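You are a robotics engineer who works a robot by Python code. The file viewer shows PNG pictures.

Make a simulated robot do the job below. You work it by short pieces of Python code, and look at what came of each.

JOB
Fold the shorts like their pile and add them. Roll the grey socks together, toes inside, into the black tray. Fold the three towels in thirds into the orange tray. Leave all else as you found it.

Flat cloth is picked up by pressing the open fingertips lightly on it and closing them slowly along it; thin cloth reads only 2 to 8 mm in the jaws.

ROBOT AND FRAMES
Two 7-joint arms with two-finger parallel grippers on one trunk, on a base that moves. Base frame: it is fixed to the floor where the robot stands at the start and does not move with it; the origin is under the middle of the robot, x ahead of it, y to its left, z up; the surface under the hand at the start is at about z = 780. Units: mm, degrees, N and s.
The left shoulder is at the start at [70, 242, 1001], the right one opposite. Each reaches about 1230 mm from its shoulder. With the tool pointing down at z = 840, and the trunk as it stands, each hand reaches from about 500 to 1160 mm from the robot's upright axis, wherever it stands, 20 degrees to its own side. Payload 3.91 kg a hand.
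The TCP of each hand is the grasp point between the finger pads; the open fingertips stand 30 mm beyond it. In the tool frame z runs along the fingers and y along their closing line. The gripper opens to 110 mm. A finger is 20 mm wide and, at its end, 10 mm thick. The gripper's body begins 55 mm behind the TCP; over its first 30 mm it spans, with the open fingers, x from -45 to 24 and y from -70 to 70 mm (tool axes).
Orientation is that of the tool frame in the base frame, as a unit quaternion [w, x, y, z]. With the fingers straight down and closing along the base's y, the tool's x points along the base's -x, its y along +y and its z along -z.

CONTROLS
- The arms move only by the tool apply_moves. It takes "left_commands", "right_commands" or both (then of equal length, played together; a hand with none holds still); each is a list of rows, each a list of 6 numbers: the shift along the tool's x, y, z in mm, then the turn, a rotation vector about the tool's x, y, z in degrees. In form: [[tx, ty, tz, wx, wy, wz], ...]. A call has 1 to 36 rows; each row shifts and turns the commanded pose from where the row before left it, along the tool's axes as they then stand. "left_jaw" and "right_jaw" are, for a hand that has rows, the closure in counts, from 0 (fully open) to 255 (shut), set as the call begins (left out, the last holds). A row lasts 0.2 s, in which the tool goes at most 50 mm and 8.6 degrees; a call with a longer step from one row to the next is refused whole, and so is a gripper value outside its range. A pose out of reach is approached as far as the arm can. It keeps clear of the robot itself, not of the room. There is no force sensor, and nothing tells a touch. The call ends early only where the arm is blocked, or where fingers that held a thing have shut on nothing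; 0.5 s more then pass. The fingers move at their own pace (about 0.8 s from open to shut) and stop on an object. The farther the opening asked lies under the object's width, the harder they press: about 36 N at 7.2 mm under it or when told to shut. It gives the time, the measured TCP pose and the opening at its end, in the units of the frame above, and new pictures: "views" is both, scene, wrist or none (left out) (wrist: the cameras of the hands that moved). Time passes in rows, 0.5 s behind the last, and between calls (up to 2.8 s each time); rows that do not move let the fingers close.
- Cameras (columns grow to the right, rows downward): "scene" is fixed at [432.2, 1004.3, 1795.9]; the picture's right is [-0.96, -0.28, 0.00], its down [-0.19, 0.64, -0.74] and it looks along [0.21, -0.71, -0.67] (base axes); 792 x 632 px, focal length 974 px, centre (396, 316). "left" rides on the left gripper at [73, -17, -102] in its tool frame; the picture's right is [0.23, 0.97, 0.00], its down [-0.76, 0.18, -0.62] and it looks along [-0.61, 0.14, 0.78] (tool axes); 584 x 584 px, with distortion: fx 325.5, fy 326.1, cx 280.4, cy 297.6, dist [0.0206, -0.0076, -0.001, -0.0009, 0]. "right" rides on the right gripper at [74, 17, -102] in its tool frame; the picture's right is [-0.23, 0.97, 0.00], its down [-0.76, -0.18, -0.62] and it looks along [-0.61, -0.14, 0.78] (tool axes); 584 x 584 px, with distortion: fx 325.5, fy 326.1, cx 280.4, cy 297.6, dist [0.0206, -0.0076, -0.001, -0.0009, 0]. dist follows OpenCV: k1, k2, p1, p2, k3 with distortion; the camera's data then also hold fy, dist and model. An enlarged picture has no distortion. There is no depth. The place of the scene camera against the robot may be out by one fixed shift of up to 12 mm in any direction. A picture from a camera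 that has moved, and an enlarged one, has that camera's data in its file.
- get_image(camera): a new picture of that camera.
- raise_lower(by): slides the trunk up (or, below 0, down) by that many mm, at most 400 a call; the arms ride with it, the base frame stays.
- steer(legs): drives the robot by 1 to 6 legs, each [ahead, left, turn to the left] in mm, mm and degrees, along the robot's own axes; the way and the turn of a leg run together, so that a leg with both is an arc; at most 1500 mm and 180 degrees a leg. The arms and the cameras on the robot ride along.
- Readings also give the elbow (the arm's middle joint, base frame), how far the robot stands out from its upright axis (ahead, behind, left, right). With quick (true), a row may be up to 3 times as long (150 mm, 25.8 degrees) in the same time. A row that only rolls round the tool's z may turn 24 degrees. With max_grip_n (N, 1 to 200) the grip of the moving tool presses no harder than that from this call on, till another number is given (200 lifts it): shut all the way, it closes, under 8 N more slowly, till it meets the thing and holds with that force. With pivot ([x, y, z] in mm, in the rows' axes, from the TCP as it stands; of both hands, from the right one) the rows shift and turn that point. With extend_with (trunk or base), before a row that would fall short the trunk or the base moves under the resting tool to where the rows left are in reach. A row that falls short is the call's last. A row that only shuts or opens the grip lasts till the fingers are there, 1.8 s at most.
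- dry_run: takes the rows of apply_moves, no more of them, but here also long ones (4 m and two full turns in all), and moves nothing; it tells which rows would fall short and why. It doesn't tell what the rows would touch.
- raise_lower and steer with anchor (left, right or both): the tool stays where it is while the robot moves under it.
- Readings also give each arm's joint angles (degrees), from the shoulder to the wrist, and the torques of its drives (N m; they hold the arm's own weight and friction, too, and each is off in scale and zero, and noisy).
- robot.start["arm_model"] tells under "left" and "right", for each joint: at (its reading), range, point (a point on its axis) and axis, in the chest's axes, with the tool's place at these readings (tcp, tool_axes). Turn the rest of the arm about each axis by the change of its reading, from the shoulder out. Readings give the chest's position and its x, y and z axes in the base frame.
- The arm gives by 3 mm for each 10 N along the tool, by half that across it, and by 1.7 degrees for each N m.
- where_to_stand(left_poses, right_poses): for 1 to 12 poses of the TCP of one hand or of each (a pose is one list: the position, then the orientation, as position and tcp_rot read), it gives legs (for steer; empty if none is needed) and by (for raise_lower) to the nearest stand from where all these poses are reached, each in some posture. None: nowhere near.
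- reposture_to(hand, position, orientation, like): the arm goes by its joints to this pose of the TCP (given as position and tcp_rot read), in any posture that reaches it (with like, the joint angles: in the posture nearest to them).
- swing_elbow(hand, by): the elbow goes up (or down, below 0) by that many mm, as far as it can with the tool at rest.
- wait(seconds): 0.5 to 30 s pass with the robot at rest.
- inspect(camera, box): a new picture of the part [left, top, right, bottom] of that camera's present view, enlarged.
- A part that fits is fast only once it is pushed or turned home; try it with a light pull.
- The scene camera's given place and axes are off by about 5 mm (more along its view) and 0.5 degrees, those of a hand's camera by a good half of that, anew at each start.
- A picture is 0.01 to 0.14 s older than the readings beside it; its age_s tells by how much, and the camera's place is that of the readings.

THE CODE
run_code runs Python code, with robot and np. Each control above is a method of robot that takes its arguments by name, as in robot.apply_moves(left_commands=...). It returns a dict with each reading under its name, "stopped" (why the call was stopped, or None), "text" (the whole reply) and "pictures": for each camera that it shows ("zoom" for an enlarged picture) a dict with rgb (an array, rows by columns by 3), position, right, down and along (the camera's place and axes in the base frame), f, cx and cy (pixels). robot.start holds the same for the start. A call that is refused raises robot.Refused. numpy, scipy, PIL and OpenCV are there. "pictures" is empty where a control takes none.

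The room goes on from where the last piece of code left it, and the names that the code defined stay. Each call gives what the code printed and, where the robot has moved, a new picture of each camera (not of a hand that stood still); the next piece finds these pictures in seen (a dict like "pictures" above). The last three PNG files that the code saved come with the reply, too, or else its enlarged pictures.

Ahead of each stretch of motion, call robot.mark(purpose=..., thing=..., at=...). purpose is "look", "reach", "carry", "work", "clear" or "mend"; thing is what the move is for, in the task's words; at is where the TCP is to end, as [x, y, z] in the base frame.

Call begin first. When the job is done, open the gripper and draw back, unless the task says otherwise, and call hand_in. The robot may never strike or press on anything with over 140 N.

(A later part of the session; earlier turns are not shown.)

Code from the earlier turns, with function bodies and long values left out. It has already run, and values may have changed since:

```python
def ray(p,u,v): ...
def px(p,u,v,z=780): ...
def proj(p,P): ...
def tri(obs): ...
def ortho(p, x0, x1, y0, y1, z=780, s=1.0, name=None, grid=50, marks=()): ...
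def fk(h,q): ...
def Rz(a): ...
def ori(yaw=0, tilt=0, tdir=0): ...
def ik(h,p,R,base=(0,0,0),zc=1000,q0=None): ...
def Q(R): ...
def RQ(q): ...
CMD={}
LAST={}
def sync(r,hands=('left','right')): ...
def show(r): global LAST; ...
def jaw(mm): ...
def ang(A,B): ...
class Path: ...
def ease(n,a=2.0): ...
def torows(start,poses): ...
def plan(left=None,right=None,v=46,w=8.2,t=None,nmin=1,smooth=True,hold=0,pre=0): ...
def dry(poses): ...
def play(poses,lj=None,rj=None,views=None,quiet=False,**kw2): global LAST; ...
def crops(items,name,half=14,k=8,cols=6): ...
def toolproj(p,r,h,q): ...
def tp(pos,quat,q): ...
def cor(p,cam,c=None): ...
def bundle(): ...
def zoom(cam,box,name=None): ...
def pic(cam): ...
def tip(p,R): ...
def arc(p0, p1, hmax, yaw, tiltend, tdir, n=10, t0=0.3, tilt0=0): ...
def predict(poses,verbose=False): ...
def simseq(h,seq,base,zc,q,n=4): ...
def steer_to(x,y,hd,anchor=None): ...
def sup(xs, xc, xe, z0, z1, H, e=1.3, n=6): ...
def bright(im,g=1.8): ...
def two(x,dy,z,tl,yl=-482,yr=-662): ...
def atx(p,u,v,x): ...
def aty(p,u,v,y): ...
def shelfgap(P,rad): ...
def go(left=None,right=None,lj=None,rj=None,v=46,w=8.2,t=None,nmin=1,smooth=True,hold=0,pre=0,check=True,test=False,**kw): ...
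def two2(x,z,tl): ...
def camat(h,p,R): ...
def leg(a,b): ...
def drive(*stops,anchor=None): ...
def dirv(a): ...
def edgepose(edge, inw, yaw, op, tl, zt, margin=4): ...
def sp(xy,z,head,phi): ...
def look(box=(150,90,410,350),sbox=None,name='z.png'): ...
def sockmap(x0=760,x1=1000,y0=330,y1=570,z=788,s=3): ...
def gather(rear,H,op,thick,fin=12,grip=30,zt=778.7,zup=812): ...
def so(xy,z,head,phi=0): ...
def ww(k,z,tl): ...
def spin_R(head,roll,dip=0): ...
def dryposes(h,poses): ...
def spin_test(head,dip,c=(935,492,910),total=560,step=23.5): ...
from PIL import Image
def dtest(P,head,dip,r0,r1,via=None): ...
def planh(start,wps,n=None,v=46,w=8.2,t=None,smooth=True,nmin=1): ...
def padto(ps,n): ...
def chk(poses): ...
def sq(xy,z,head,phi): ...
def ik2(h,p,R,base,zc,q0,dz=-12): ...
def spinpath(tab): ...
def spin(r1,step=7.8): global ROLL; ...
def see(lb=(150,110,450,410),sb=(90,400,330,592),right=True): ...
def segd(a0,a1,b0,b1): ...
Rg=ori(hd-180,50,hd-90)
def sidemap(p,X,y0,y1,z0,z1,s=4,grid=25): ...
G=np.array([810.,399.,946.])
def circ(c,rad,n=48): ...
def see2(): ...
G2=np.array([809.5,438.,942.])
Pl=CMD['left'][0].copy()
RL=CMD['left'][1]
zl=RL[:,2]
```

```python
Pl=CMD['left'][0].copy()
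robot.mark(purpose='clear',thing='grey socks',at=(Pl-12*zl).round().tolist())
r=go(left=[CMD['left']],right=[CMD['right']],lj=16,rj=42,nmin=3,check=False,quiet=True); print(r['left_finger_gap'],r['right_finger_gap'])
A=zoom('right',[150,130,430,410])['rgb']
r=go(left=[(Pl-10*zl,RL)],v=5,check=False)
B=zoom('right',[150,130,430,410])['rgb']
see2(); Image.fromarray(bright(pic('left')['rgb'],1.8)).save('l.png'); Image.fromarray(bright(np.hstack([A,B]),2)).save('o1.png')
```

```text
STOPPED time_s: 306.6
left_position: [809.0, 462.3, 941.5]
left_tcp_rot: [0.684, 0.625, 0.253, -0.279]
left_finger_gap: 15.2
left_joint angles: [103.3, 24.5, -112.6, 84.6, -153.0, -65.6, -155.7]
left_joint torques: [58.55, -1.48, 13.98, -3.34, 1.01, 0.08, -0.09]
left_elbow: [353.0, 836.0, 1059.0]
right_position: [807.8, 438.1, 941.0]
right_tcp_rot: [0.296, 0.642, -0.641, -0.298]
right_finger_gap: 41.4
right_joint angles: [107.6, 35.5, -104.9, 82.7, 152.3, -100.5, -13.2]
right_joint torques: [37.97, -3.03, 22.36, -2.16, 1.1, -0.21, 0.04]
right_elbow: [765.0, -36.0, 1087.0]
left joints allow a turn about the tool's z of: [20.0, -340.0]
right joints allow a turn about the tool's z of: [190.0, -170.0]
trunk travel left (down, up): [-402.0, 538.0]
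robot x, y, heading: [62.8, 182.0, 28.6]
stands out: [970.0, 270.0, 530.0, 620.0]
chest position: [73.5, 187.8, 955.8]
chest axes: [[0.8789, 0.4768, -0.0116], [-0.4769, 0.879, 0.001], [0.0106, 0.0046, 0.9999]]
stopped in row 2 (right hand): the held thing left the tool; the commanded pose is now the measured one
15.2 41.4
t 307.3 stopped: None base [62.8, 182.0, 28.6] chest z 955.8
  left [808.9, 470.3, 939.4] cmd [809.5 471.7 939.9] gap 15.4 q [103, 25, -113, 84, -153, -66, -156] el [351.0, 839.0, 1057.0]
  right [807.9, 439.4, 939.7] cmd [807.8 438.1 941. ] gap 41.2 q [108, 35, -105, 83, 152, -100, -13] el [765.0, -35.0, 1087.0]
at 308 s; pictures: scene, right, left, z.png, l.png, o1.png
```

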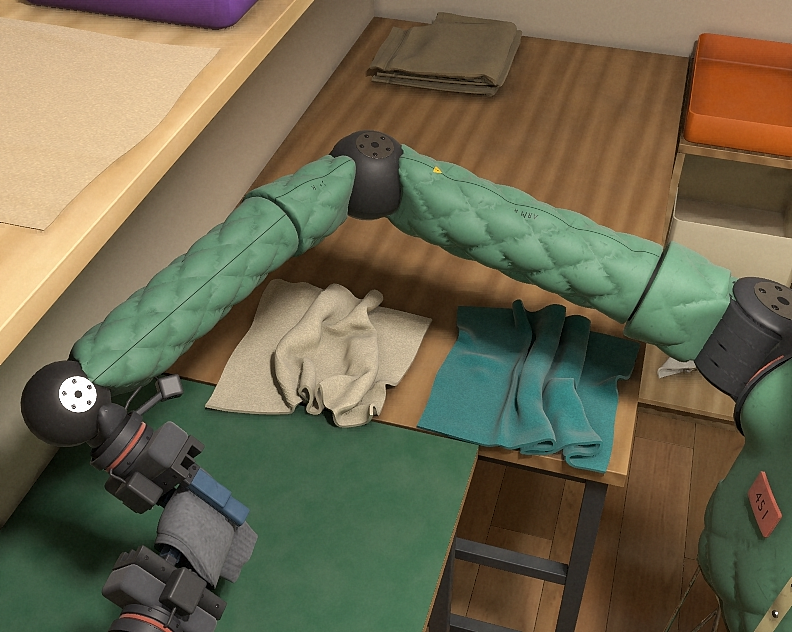

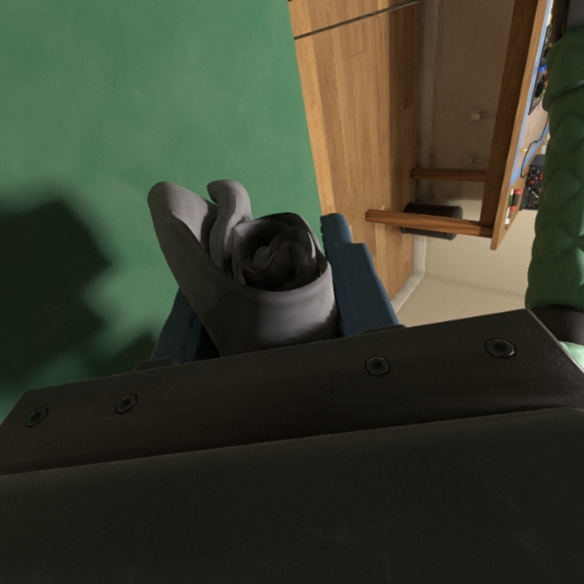

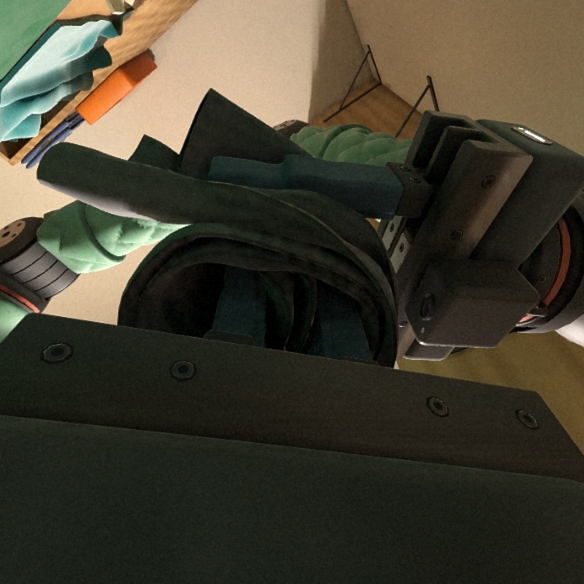

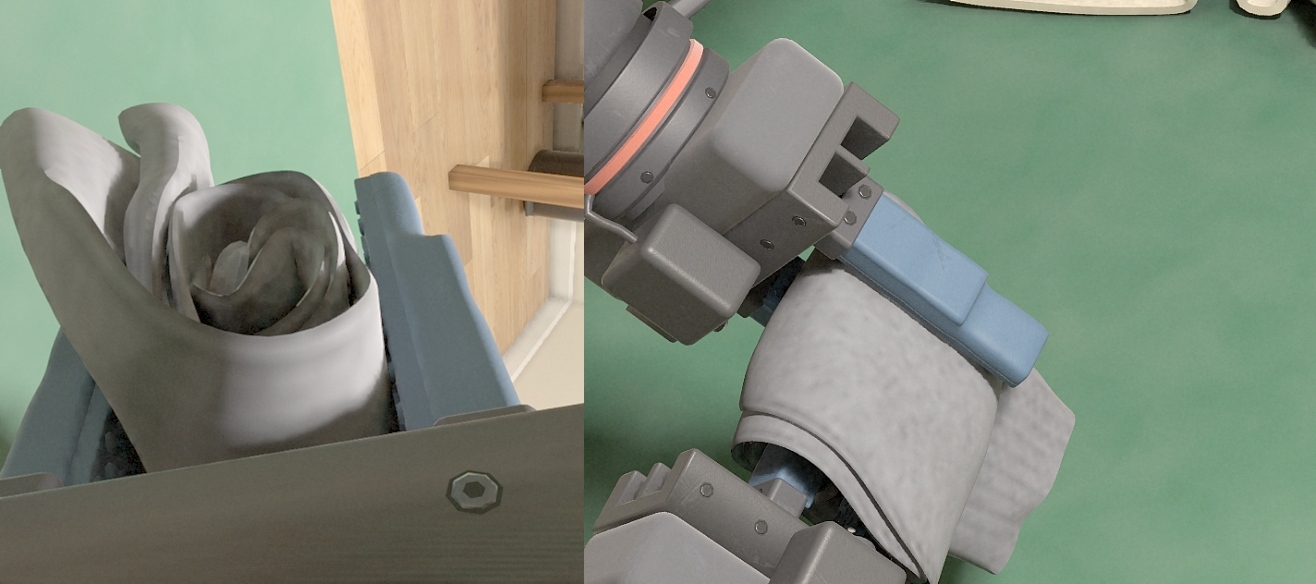

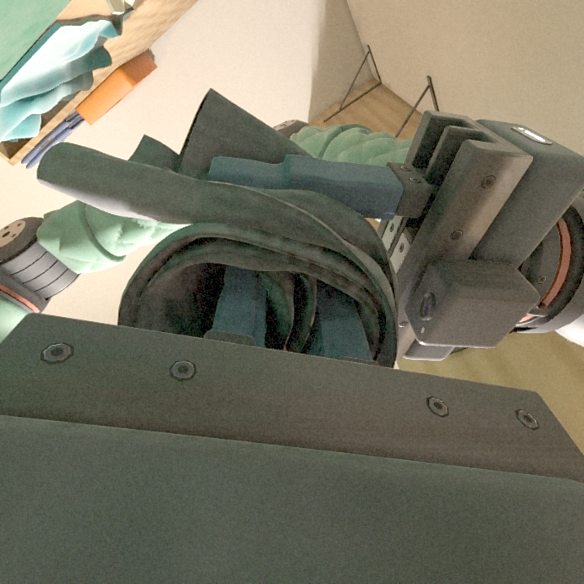

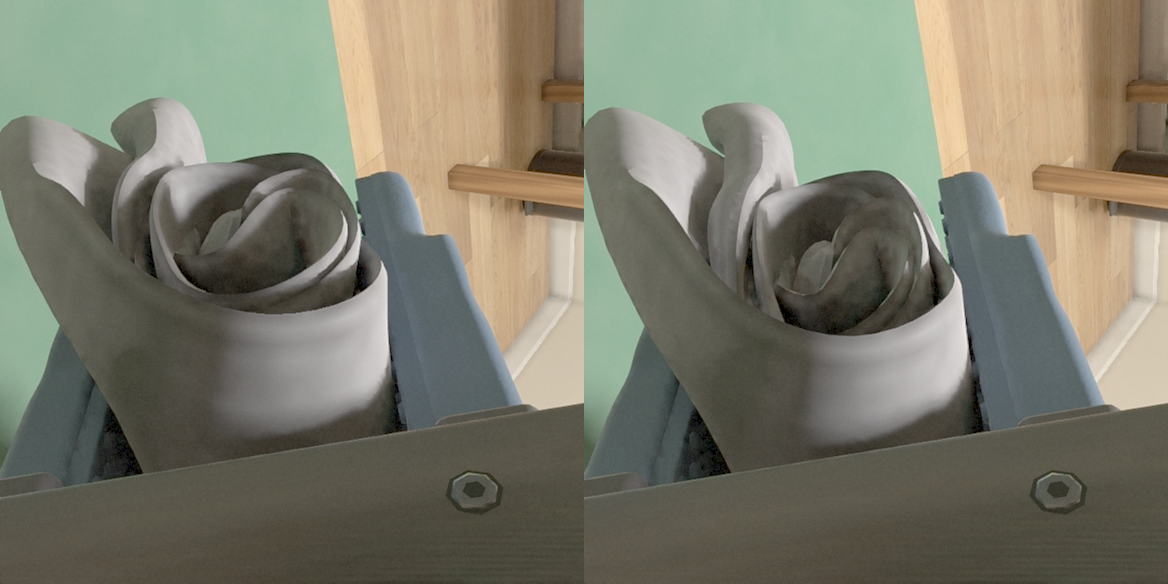

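```python
G3=np.array([808.3,423.,942.])
robot.mark(purpose='mend',thing='grey socks',at=G3.round().tolist())
r=go(right=[(G3,Rg)],rj=56,pre=1,v=8,check=False,quiet=True)
r=go(right=[CMD['right']],rj=0,nmin=6,check=False,max_grip_n=20)
see2(); Image.fromarray(bright(pic('left')['rgb'],1.8)).save('l.png')
```

```text
t 313.4 stopped: None base [62.8, 182.0, 28.6] chest z 954.9
  left [809.2, 474.8, 940.0] cmd [809.5 471.7 939.9] gap 15.4 q [103, 25, -113, 84, -153, -67, -156] el [349.0, 840.0, 1056.0]
  right [809.2, 421.3, 940.9] cmd [808.3 423.  942. ] gap 10.3 q [108, 37, -105, 84, 152, -101, -13] el [764.0, -50.0, 1086.0]
at 314 s; pictures: scene, right, left, z.png, l.png
```

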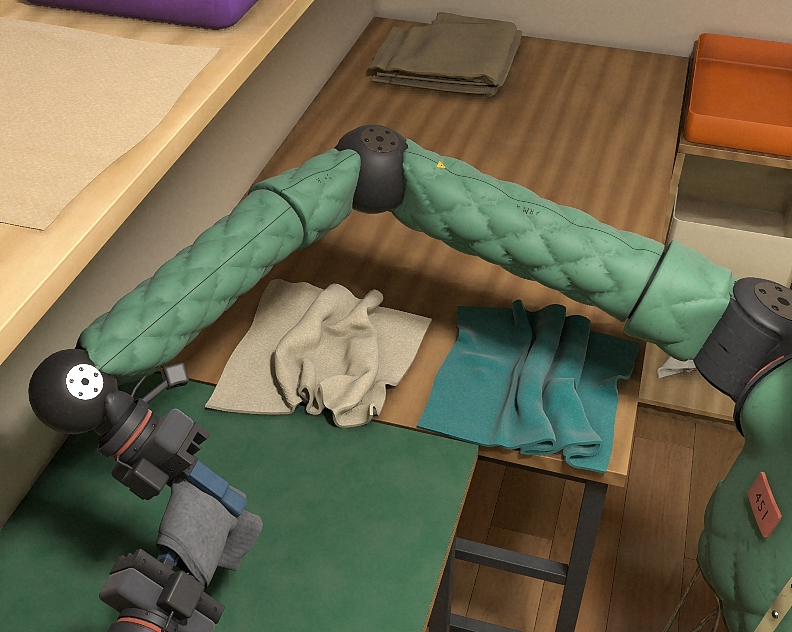

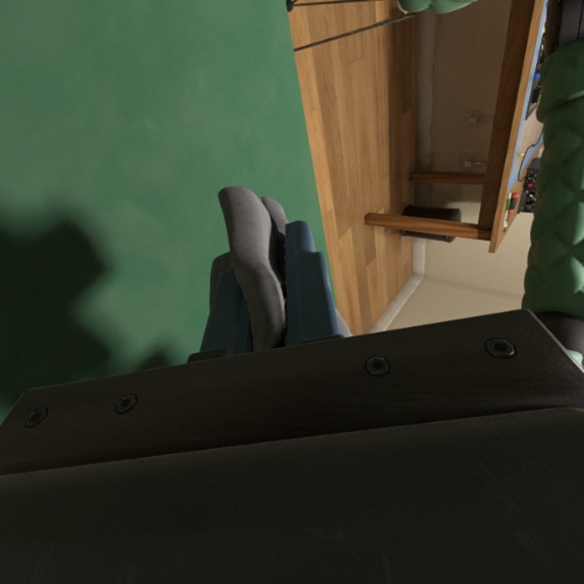

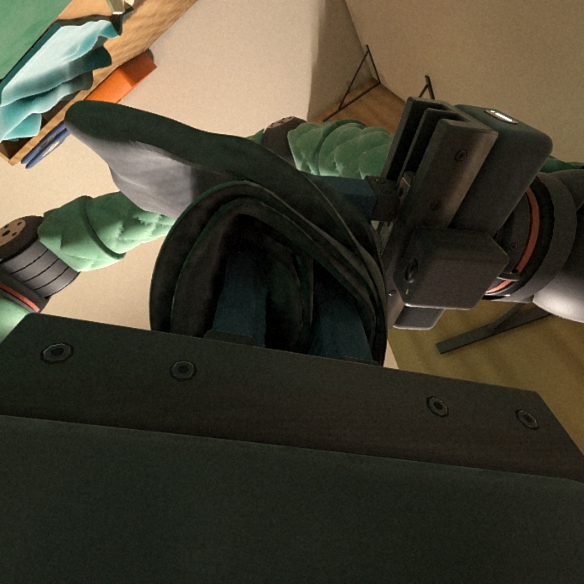

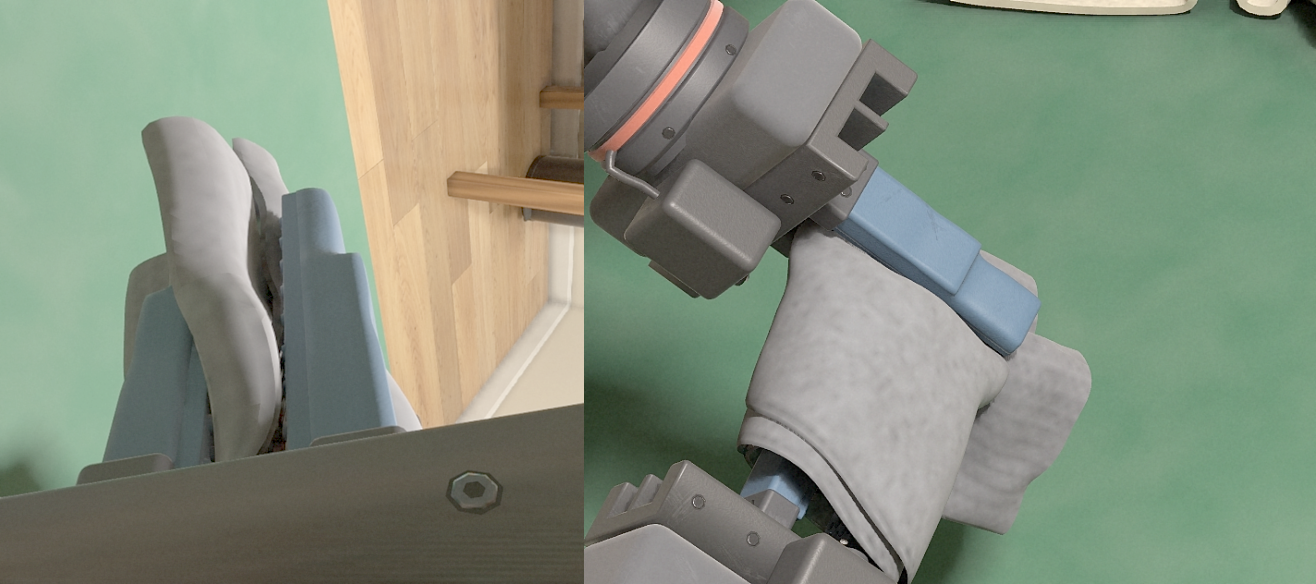

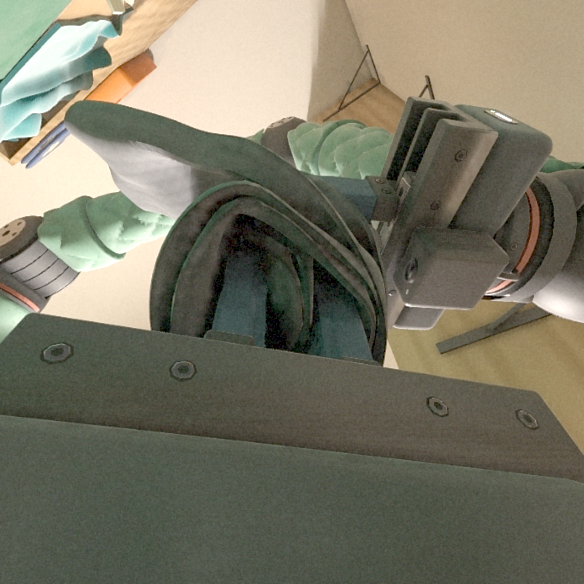

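```python
Pl=CMD['left'][0].copy()
robot.mark(purpose='clear',thing='grey socks',at=(Pl-22*zl).round().tolist())
r=go(left=[(Pl-22*zl,RL)],v=6,check=False)
see2(); Image.fromarray(bright(pic('left')['rgb'],1.8)).save('l.png')
```

```text
t 316.4 stopped: None base [62.8, 182.0, 28.6] chest z 954.9
  left [809.3, 493.5, 937.3] cmd [809.5 493.6 937.9] gap 15.6 q [103, 26, -113, 83, -154, -68, -155] el [344.0, 845.0, 1053.0]
  right [807.6, 423.2, 941.5] cmd [808.3 423.  942. ] gap 9.2 q [108, 37, -105, 84, 152, -101, -13] el [764.0, -49.0, 1086.0]
at 317 s; pictures: scene, left, z.png, l.png
```

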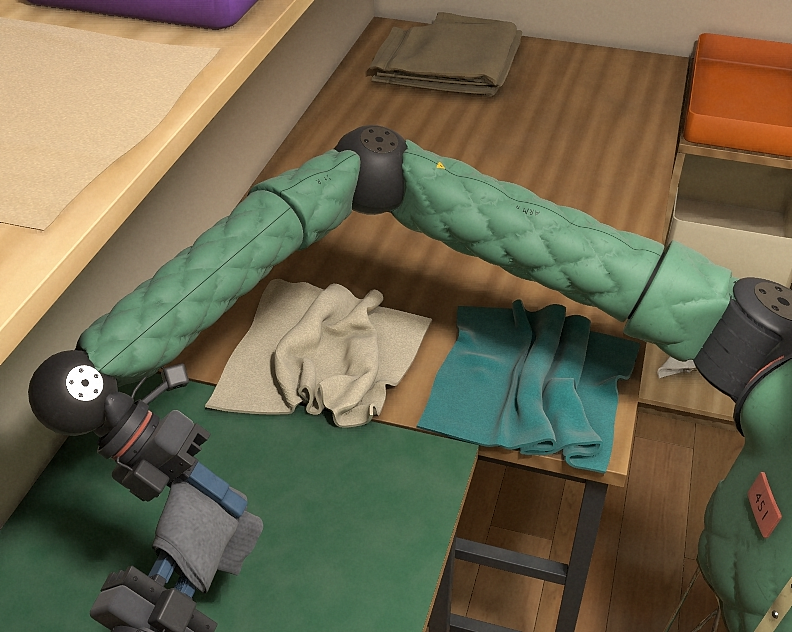

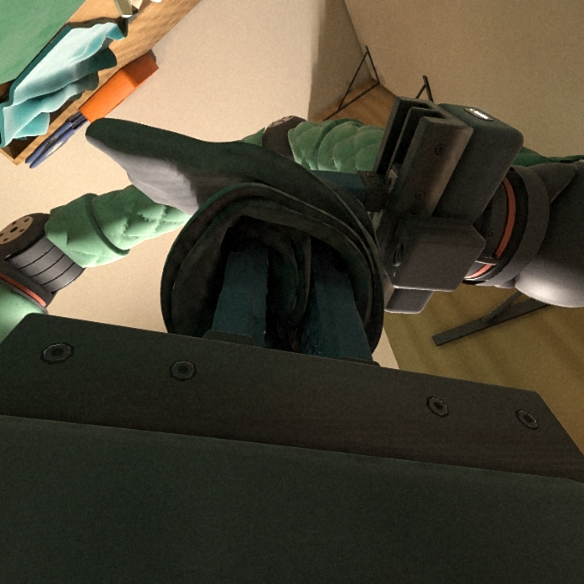

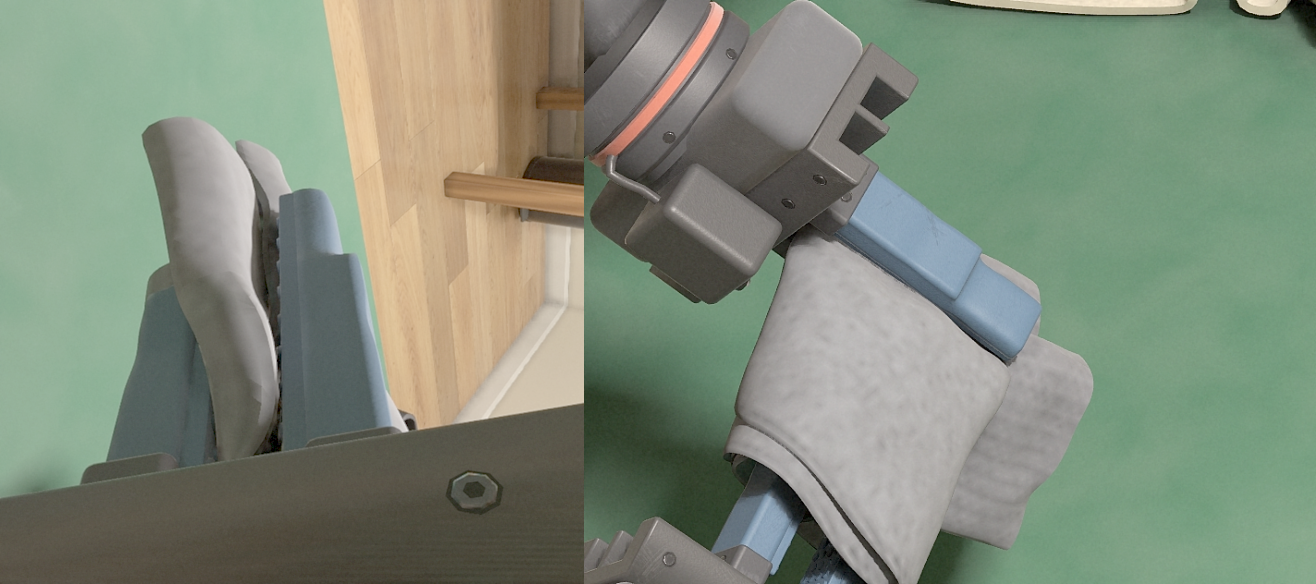

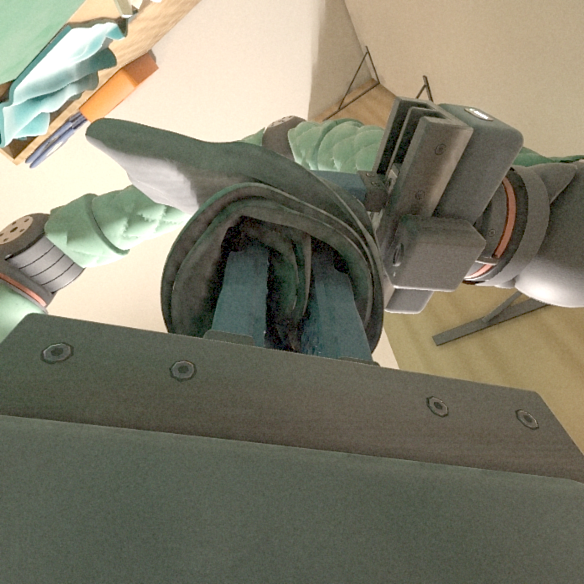

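```python
Pl=CMD['left'][0].copy()
robot.mark(purpose='clear',thing='grey socks',at=(Pl-75*zl).round().tolist())
r=go(left=[(Pl-75*zl,RL)],v=12)
see2(); a=zoom('left',[130,90,430,390]); Image.fromarray(bright(a['rgb'],2.0)).save('l.png')
```

```text
pred left elbow y 846.0 861.0 x max 352.0 z min 1034.0 err 0.0 end q [102, 28, -114, 77, -155, -76, -153] end el [ 335.  861. 1034.]
t 319.5 stopped: None base [62.8, 182.0, 28.6] chest z 956.0
  left [809.2, 568.2, 930.4] cmd [809.6 568.3 931. ] gap 15.6 q [102, 28, -114, 78, -156, -75, -154] el [326.1, 861.0, 1046.0]
  right [807.5, 423.4, 941.5] cmd [808.3 423.  942. ] gap 9.2 q [108, 37, -105, 84, 152, -101, -13] el [764.0, -49.0, 1087.0]
at 320 s; pictures: scene, left, z.png, l.png
```

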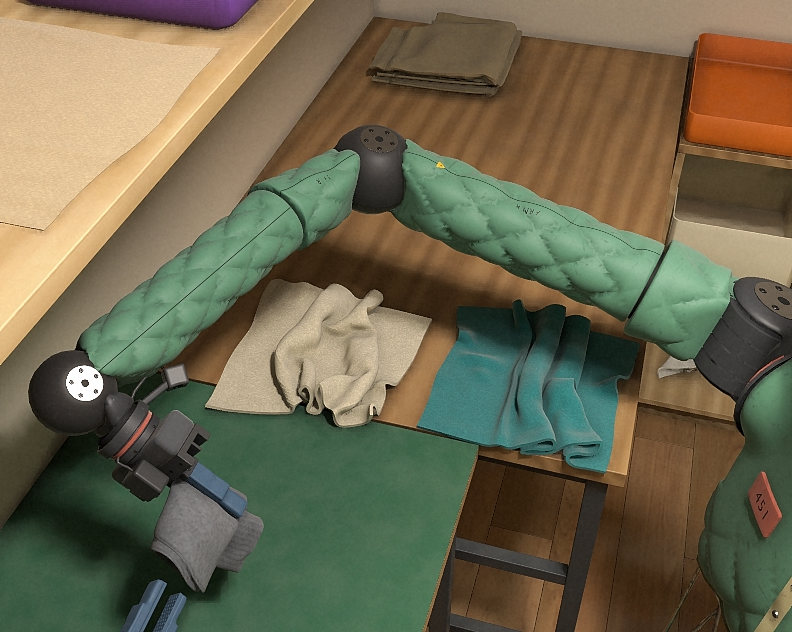

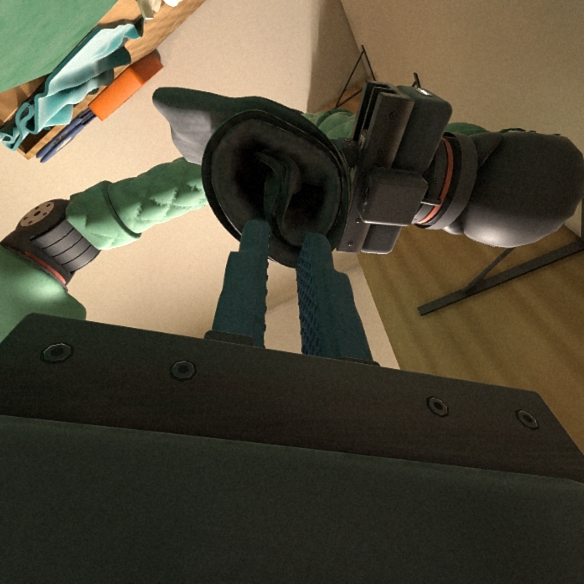

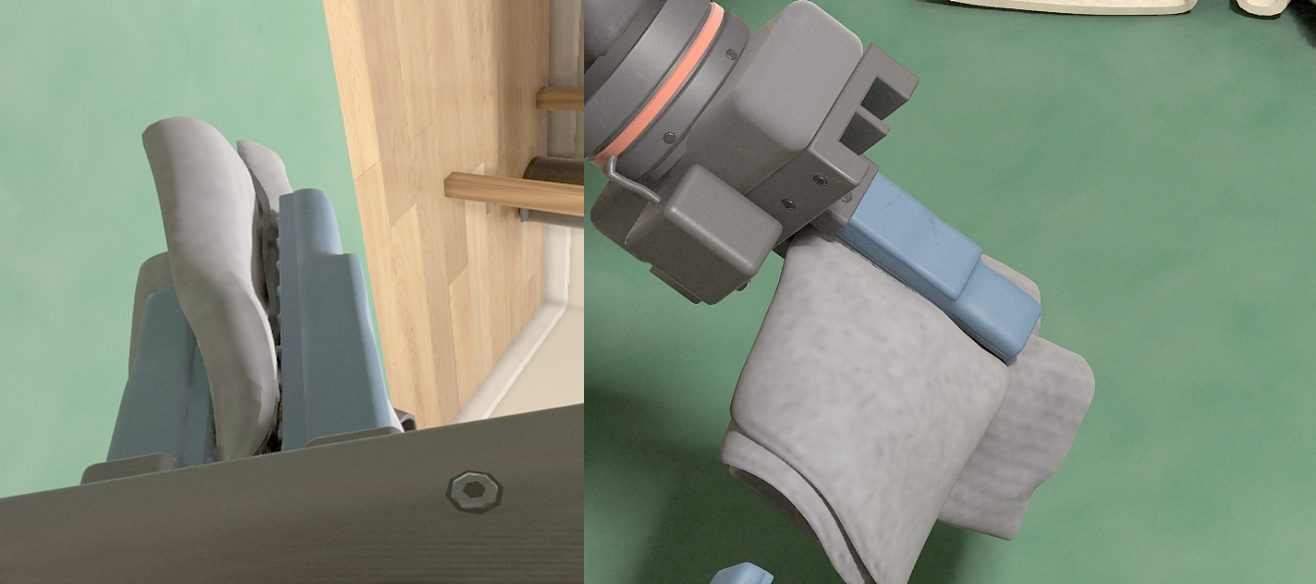

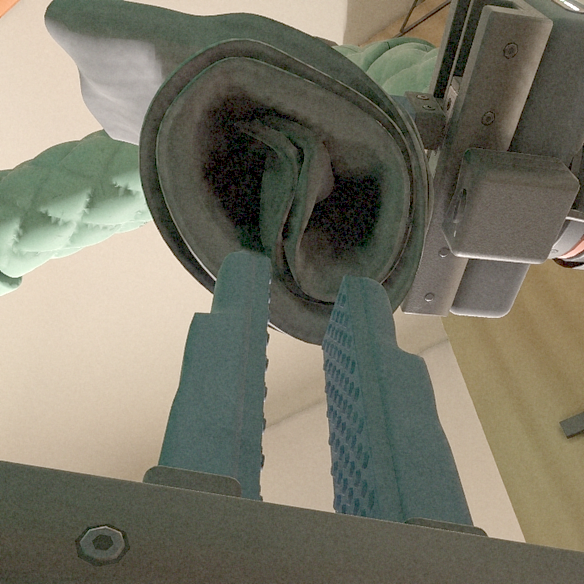

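```python
Pl=CMD['left'][0].copy()
robot.mark(purpose='clear',thing='grey socks',at=[830,940,1050])
r=go(left=[(np.array([805,660,975.]),spin_R(272,584-30,0)),(np.array([800,770,1030.]),spin_R(278,584-70,12))],quiet=True)
Rt=ori(-90,12,270); Pt=np.array([835,945,1050.])
q,e,el=ik2('left',Pt,Rt,LAST['robot x, y, heading'],956,[95,25,-95,70,95,-95,-80],dz=90); print(q.round(),e,el)
print(Q(Rt))
```

```text
pred left elbow y 843.0 864.0 x max 333.0 z min 1038.0 err 0.0 end q [119, 27, -138, 62, -153, -89, -78] end el [ 295.  843. 1163.]
[ 101.   18.  -70.   28.   86. -114. -105.] 3.3245148375856974 [ 401.0638866   794.17159995 1065.11799015]
[0.07391278520356669, 0.7032331762534041, 0.7032331762534043, -0.07391278520356673]
at 323 s; pictures: scene, left
```

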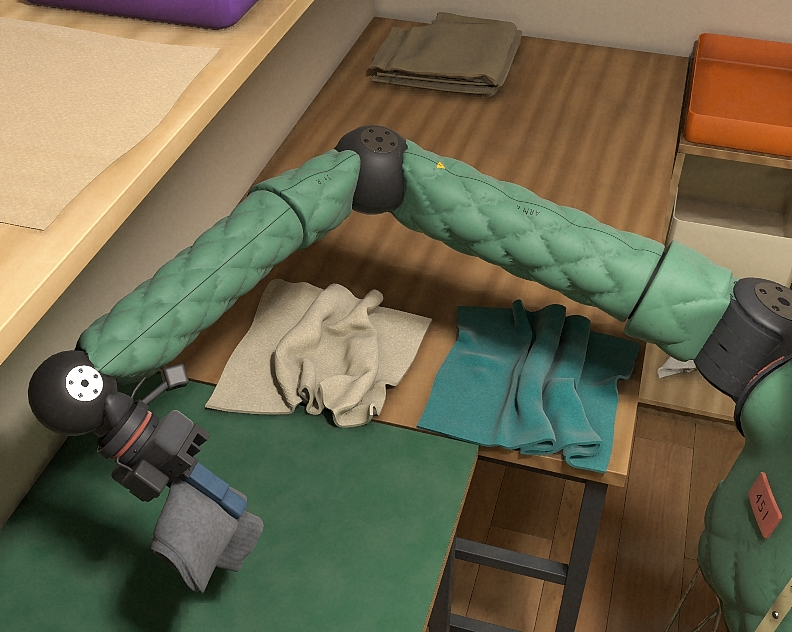

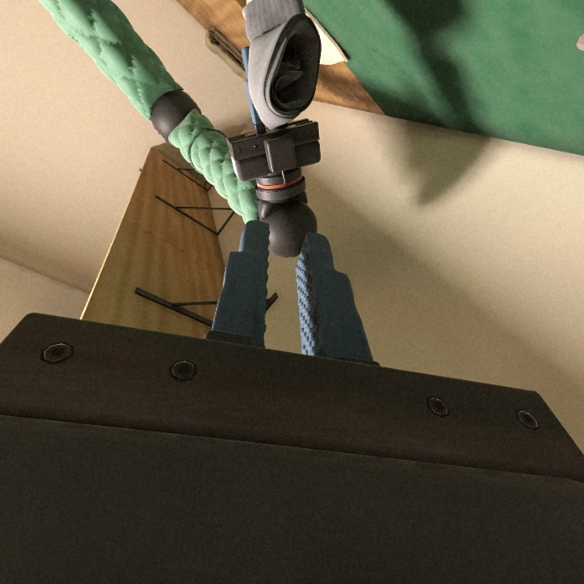

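```python
def fkw(h,q):
    b=LAST['robot x, y, heading']; zc=LAST['chest position'][2]; Rb=Rz(b[2]); t,R,pts=fk(h,q)
    W=lambda p: Rb@(p+[18,1.4,zc-12])+[b[0],b[1],0]
    return W(t),Rb@R,W(pts[3]),W(pts[5])
qn=np.array(LAST['left_joint angles']); print(qn, fkw('left',qn)[0].round(),LAST['left_position'])
Rt=ori(-90,10,270); Pt=np.array([770,935,1010.])
qf,e,el=ik2('left',Pt,Rt,LAST['robot x, y, heading'],956,[95,25,-95,70,95,-95,-80],dz=110); print(qf.round(),e,el.round())
qm=np.array([105,40,-105,85,-95,-14,-85.])
for a,b in((qn,qm),(qm,qf)):
    for u in np.linspace(0,1,6):
        p,R,el,wr=fkw('left',a+(b-a)*u); print(p.round(),'z',R[:,2].round(2),'cam',(p+90*R[:,0]-110*R[:,2]).round(),'wrist',wr.round(),'el',el.round())
    print()
pl=pic('left')
for uv in [(137,291),(275,297),(157,198),(235,210),(163,163),(215,180)]: print(uv,atx(pl,*uv,1115),px(pl,*uv,1344))
```

```text
[ 120.2   27.8 -138.4   63.7 -152.7  -88.2  -78.5] [ 793.  768. 1037.] [799.5, 769.5, 1028.9]
[ 104.   33.  -88.   54.  105. -106.  -93.] 0.0002009306738438408 [ 295.  881. 1066.]
[ 793.  768. 1037.] z [ 0.14 -0.97 -0.22] cam [738. 886. 981.] wrist [ 767.  951. 1078.] el [ 287.  843. 1172.]
[ 837.  746. 1055.] z [ 0.36 -0.93  0.03] cam [762. 832. 971.] wrist [ 768.  923. 1050.] el [ 281.  860. 1147.]
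[ 871.  744. 1074.] z [ 0.56 -0.8   0.22] cam [779. 790. 976.] wrist [ 764.  895. 1032.] el [ 272.  875. 1123.]
[ 894.  754. 1083.] z [ 0.73 -0.61  0.32] cam [788. 758. 989.] wrist [ 756.  869. 1023.] el [ 261.  890. 1099.]
[ 906.  765. 1078.] z [ 0.86 -0.43  0.29] cam [ 787.  735. 1005.] wrist [ 743.  846. 1022.] el [ 249.  904. 1076.]
[ 904.  767. 1060.] z [ 0.93 -0.31  0.17] cam [ 776.  717. 1023.] wrist [ 726.  827. 1028.] el [ 234.  916. 1053.]

[ 904.  767. 1060.] z [ 0.93 -0.31  0.17] cam [ 776.  717. 1023.] wrist [ 726.  827. 1028.] el [ 234.  916. 1053.]
[ 909.  863. 1162.] z [0.87 0.05 0.5 ] cam [ 796.  778. 1146.] wrist [ 744.  854. 1067.] el [ 247.  910. 1056.]
[ 887.  998. 1179.] z [0.68 0.62 0.39] cam [ 799.  893. 1216.] wrist [ 757.  881. 1104.] el [ 259.  903. 1059.]
[ 848. 1077. 1102.] z [ 0.43  0.88 -0.19] cam [ 789. 1004. 1209.] wrist [ 766.  909. 1139.] el [ 272.  896. 1061.]
[ 808. 1042. 1015.] z [ 0.2   0.54 -0.81] cam [ 777. 1057. 1153.] wrist [ 770.  938. 1170.] el [ 283.  889. 1063.]
[ 770.  935. 1009.] z [-0.   -0.17 -0.98] cam [ 770. 1043. 1102.] wrist [ 770.  968. 1196.] el [ 295.  881. 1065.]

(137, 291) [ 1115. -1110.  2218.] [ 844.78791522  305.74022616 1344.        ]
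(275, 297) [1115.  260. 1236.] [1284.03081087  -13.37697491 1344.        ]
(157, 198) [ 1115. -3063.  2196.] [ 846.73584246 -272.51115881 1344.        ]
(235, 210) [1115. -388. 1254.] [1247.09494625 -827.92750633 1344.        ]
(163, 163) [ 1115. -5048.  2244.] [ 842.49298228 -783.43117529 1344.        ]
(215, 180) [ 1115. -1006.  1306.] [ 1160.90627825 -1233.49628965  1344.        ]
at 326 s; pictures: none, as the robot has not moved
```

```python
pm,Rm,_,_=fkw('left',qm)
r=robot.reposture_to(hand='left',position=pm.tolist(),orientation=Q(Rm),like=qm.tolist()); sync(r,('left',)); show(r)
r=robot.reposture_to(hand='left',position=Pt.tolist(),orientation=Q(Rt),like=qf.tolist()); sync(r,('left',)); show(r)
pl=pic('left'); Image.fromarray(bright(pl['rgb'],1.2)).save('l.png')
ortho(pl,560,1115,580,1000,z=790,s=1.8,name='o1.png');
```

```text
t 329.0 stopped: None base [62.8, 182.0, 28.6] chest z 956.7
  left [904.0, 766.7, 1060.3] cmd [ 904.   766.7 1060.3] gap 15.6 q [109, 40, -111, 86, -90, -18, -87] el [226.0, 909.0, 1090.0]
  right [807.6, 423.9, 941.7] cmd [808.3 423.  942. ] gap 9.2 q [108, 37, -105, 84, 152, -101, -13] el [764.0, -49.0, 1087.0]
t 335.0 stopped: None base [62.8, 182.0, 28.6] chest z 955.7
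  left [769.9, 934.3, 1010.1] cmd [ 769.9  934.3 1010.1] gap 15.6 q [106, 34, -91, 56, 107, -104, -92] el [279.0, 882.0, 1087.0]
  right [807.7, 424.1, 941.4] cmd [808.3 423.  942. ] gap 9.2 q [108, 37, -105, 84, 152, -101, -13] el [764.0, -49.1, 1086.0]
at 335 s; pictures: scene, left, l.png, o1.png
```

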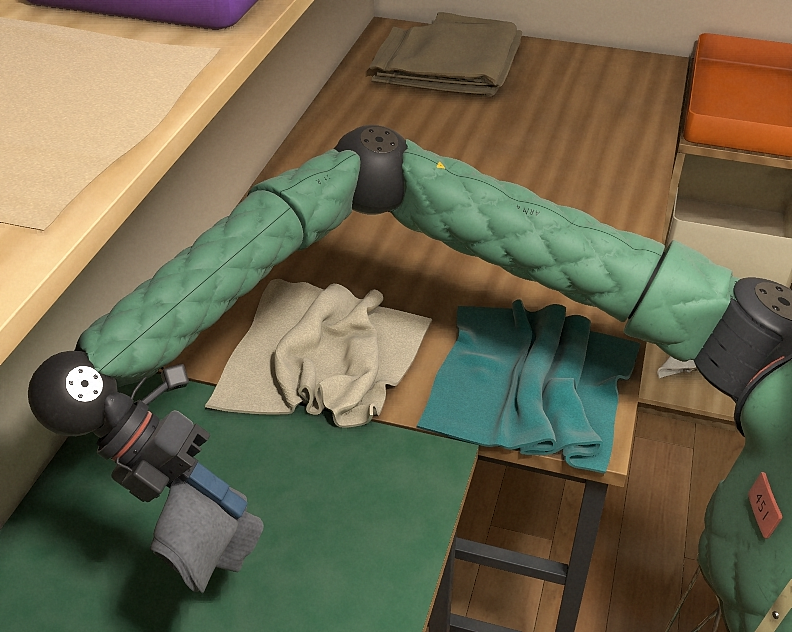

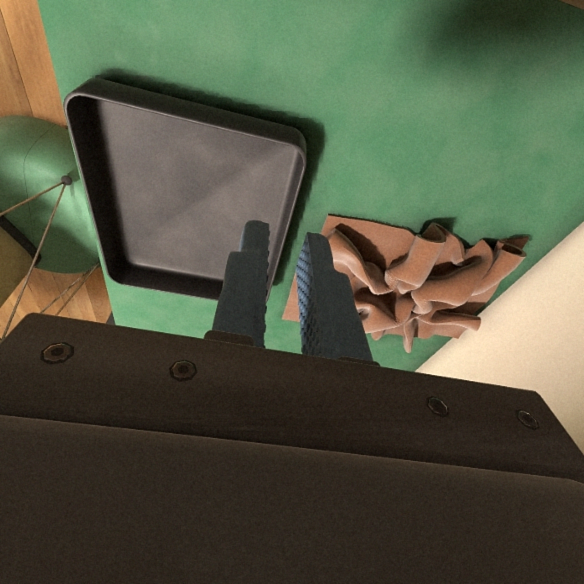

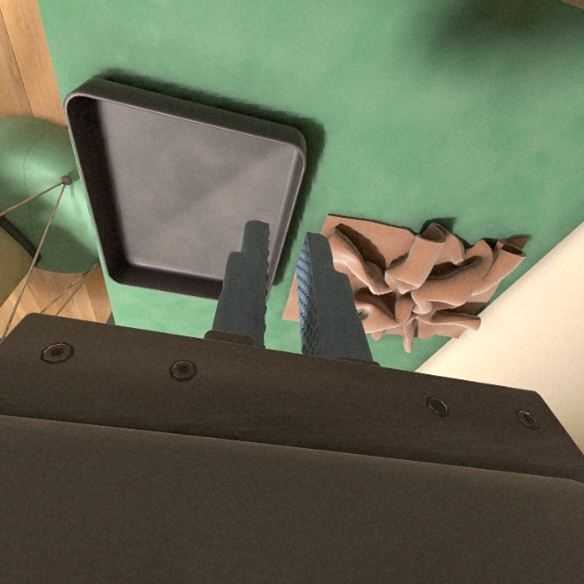

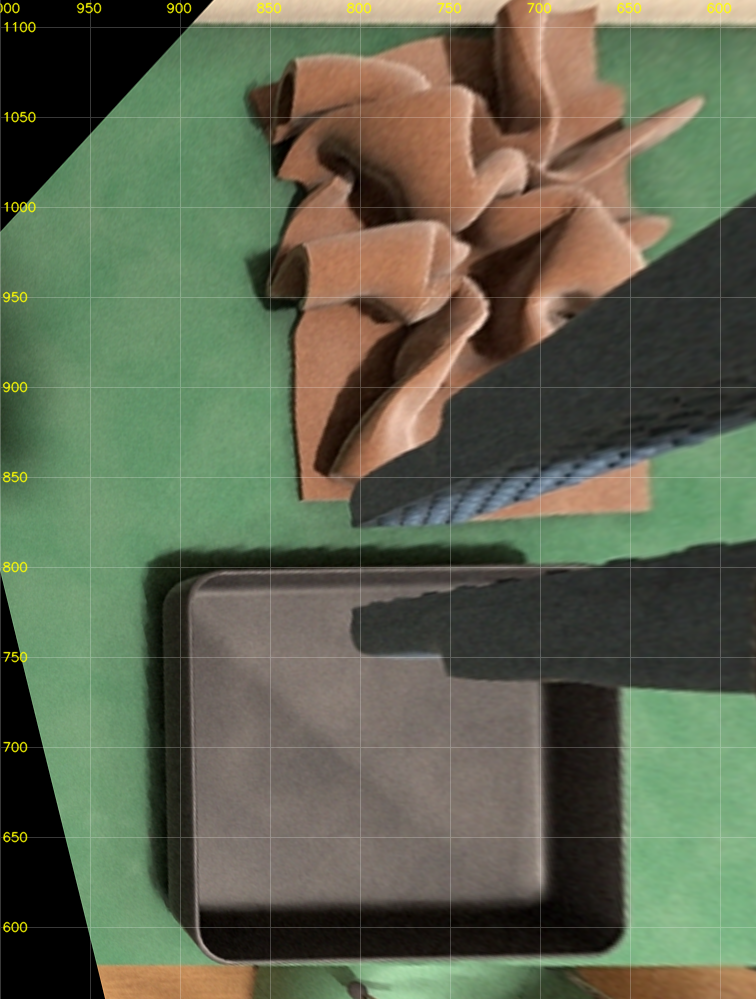

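```python
def rp(x,z,t,y=757): return tip((x,y,z),ori(90,t,0))   # t>0: fingertips toward +x
W=[(np.array([770,560,945.]),ori(90,-42,0)),rp(700,895,-28,735),rp(688,845,-22),rp(700,818,-12)]
robot.mark(purpose='carry',thing='grey socks',at=rp(760,799,42)[0].round().tolist())
r=go(right=W,v=36)
a=zoom('left',[50,60,330,340]); Image.fromarray(bright(a['rgb'],1.5)).save('l.png')
```

```text
pred right elbow y -37.0 267.0 x max 772.0 z min 1077.0 err 0.0 end q [110, 2, -114, 68, 130, -79, -5] end el [ 690.  267. 1119.]
t 339.4 stopped: None base [62.8, 182.0, 28.6] chest z 955.8
  left [769.6, 934.7, 1010.1] cmd [ 769.9  934.3 1010.1] gap 15.6 q [106, 34, -91, 57, 107, -104, -92] el [280.0, 881.0, 1088.0]
  right [705.9, 756.1, 845.8] cmd [706.2 757.  847.3] gap 8.5 q [110, 3, -113, 69, 129, -78, -4] el [687.0, 257.0, 1131.0]
at 340 s; pictures: scene, right, l.png
```

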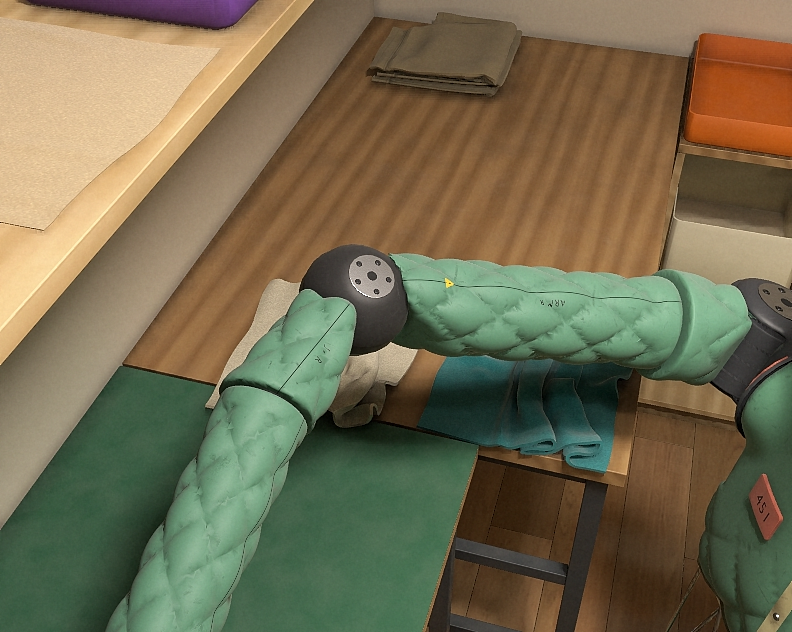

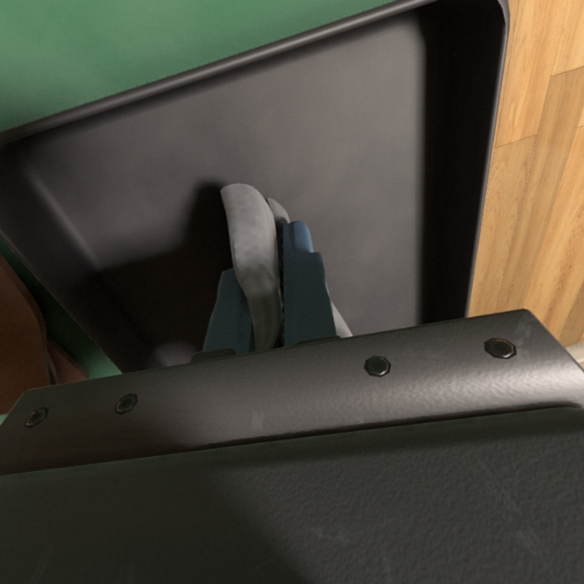

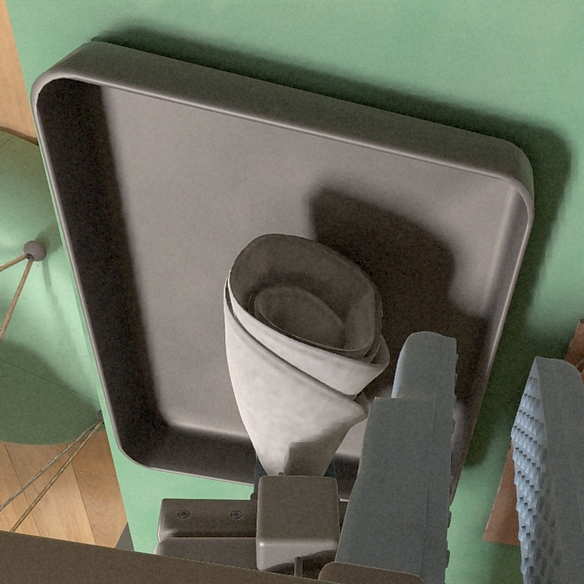

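```python
W=[rp(722,801,2),rp(748,796,22),rp(764,797,43)]
r=go(right=W,v=20)
a=zoom('left',[50,60,330,340]); Image.fromarray(bright(a['rgb'],1.5)).save('l.png')
```

```text
pred right elbow y 267.0 331.0 x max 689.0 z min 1120.0 err 0.0 end q [124, -11, -135, 82, 92, -65, 25] end el [ 584.  331. 1219.]
t 342.0 stopped: None base [62.7, 182.0, 28.6] chest z 954.8
  left [769.6, 934.7, 1010.0] cmd [ 769.9  934.3 1010.1] gap 15.6 q [106, 33, -91, 56, 107, -104, -92] el [281.0, 880.0, 1087.0]
  right [742.8, 756.2, 818.2] cmd [743.5 757.  818.9] gap 6.9 q [118, -5, -126, 83, 82, -73, 26] el [631.0, 299.0, 1188.9]
at 342 s; pictures: scene, right, l.png
```

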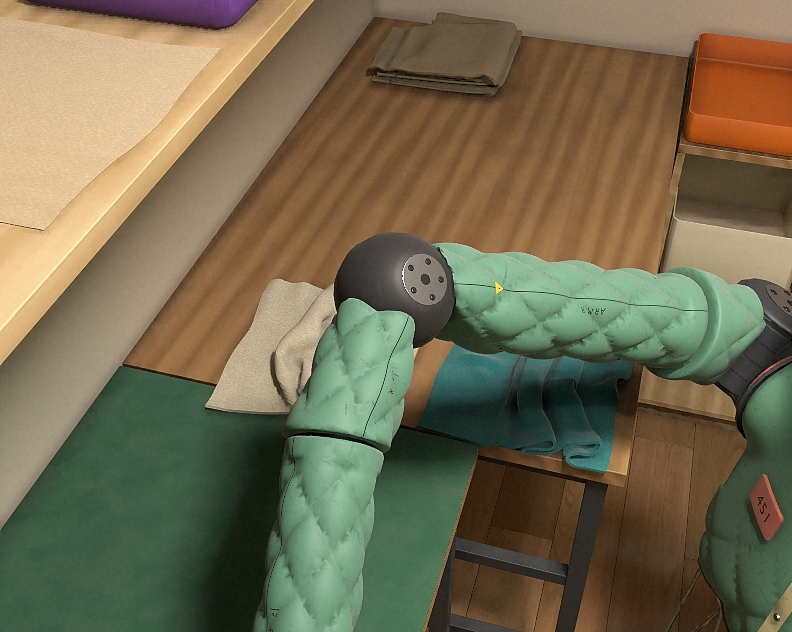

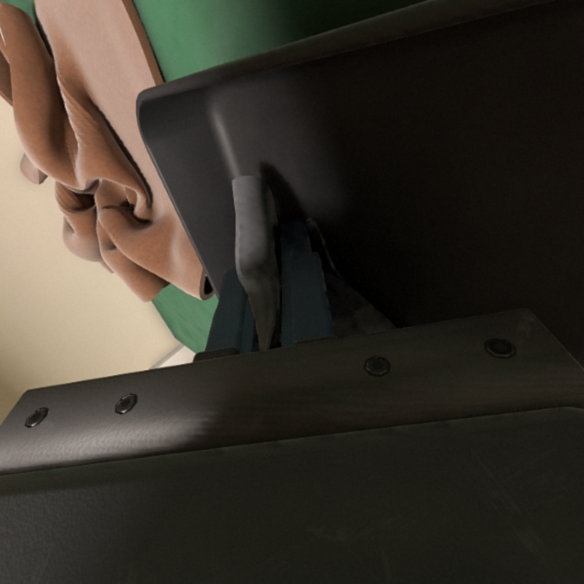

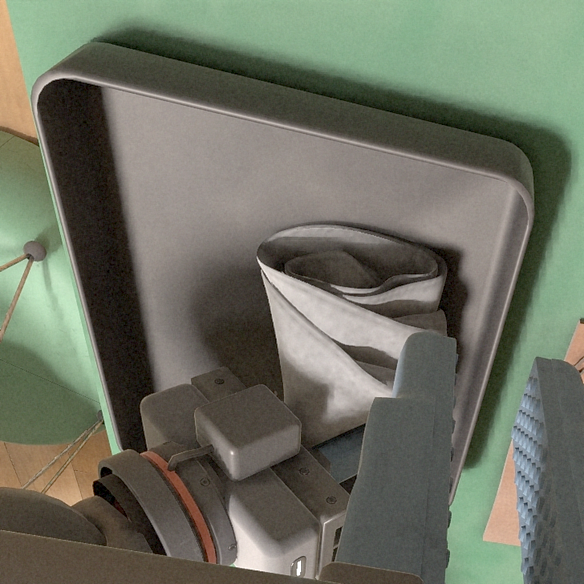

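```python
a=zoom('left',[150,150,290,290]); b=zoom('right',[170,130,410,370])
Image.fromarray(np.hstack([bright(a['rgb'],1.6),bright(b['rgb'],3.5)])).save('z.png')
ortho(pic('left'),620,820,700,900,z=805,s=4,grid=25,name='o1.png');
```

```text
at 346 s; pictures: z.png, o1.png
```

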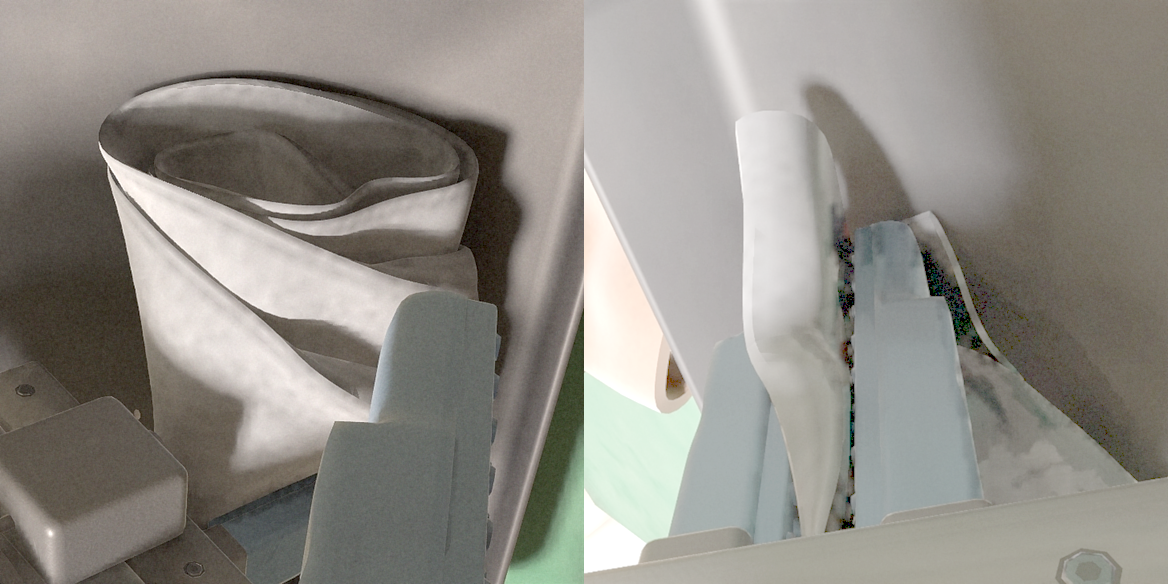

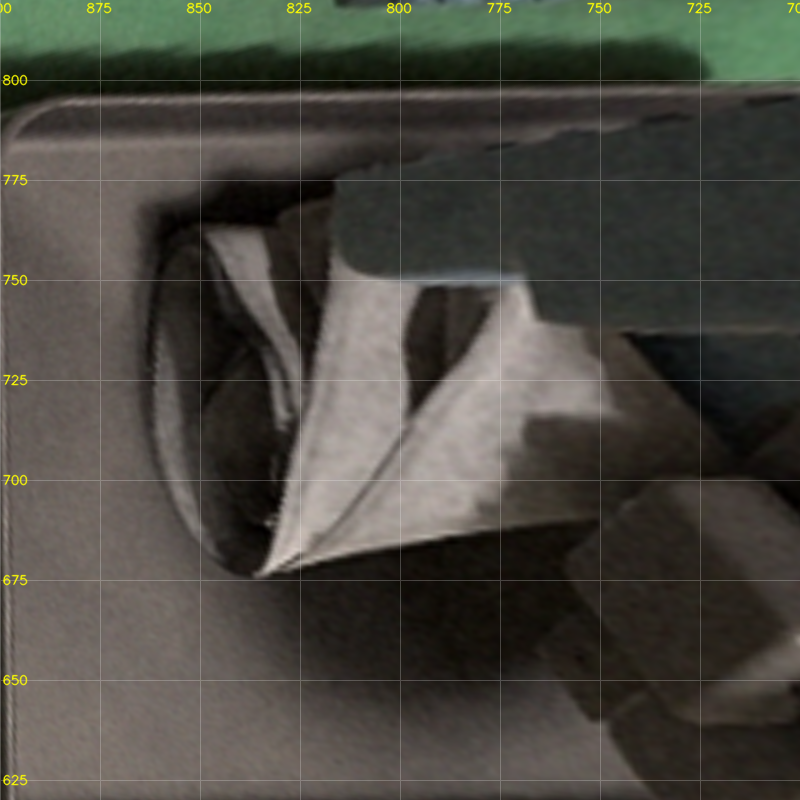

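```python
W=[rp(763,803,43,754),rp(757,808,42,735),rp(735,835,38,728),rp(700,885,28,715)]
robot.mark(purpose='clear',thing='grey socks',at=W[-1][0].round().tolist())
r=go(right=W,rj=34,v=16,t=[0,.22,.5,.75,1])
a=zoom('left',[110,110,310,310]); Image.fromarray(bright(a['rgb'],1.6)).save('l.png')
b=zoom('right',[90,60,450,420]); Image.fromarray(bright(b['rgb'],2)).save('r.png')
```

```text
pred right elbow y 238.0 306.0 x max 653.0 z min 1174.0 err 0.0 end q [122, 3, -116, 88, 97, -78, 18] end el [ 653.  238. 1220.]
t 351.2 stopped: None base [62.8, 182.0, 28.6] chest z 956.3
  left [769.6, 935.1, 1009.8] cmd [ 769.9  934.3 1010.1] gap 15.6 q [106, 33, -91, 56, 107, -104, -92] el [280.0, 881.0, 1088.0]
  right [685.7, 714.6, 910.8] cmd [685.9 715.  911.5] gap 33.8 q [122, 3, -116, 89, 96, -78, 19] el [647.0, 231.0, 1234.0]
at 351 s; pictures: scene, right, l.png, r.png
```

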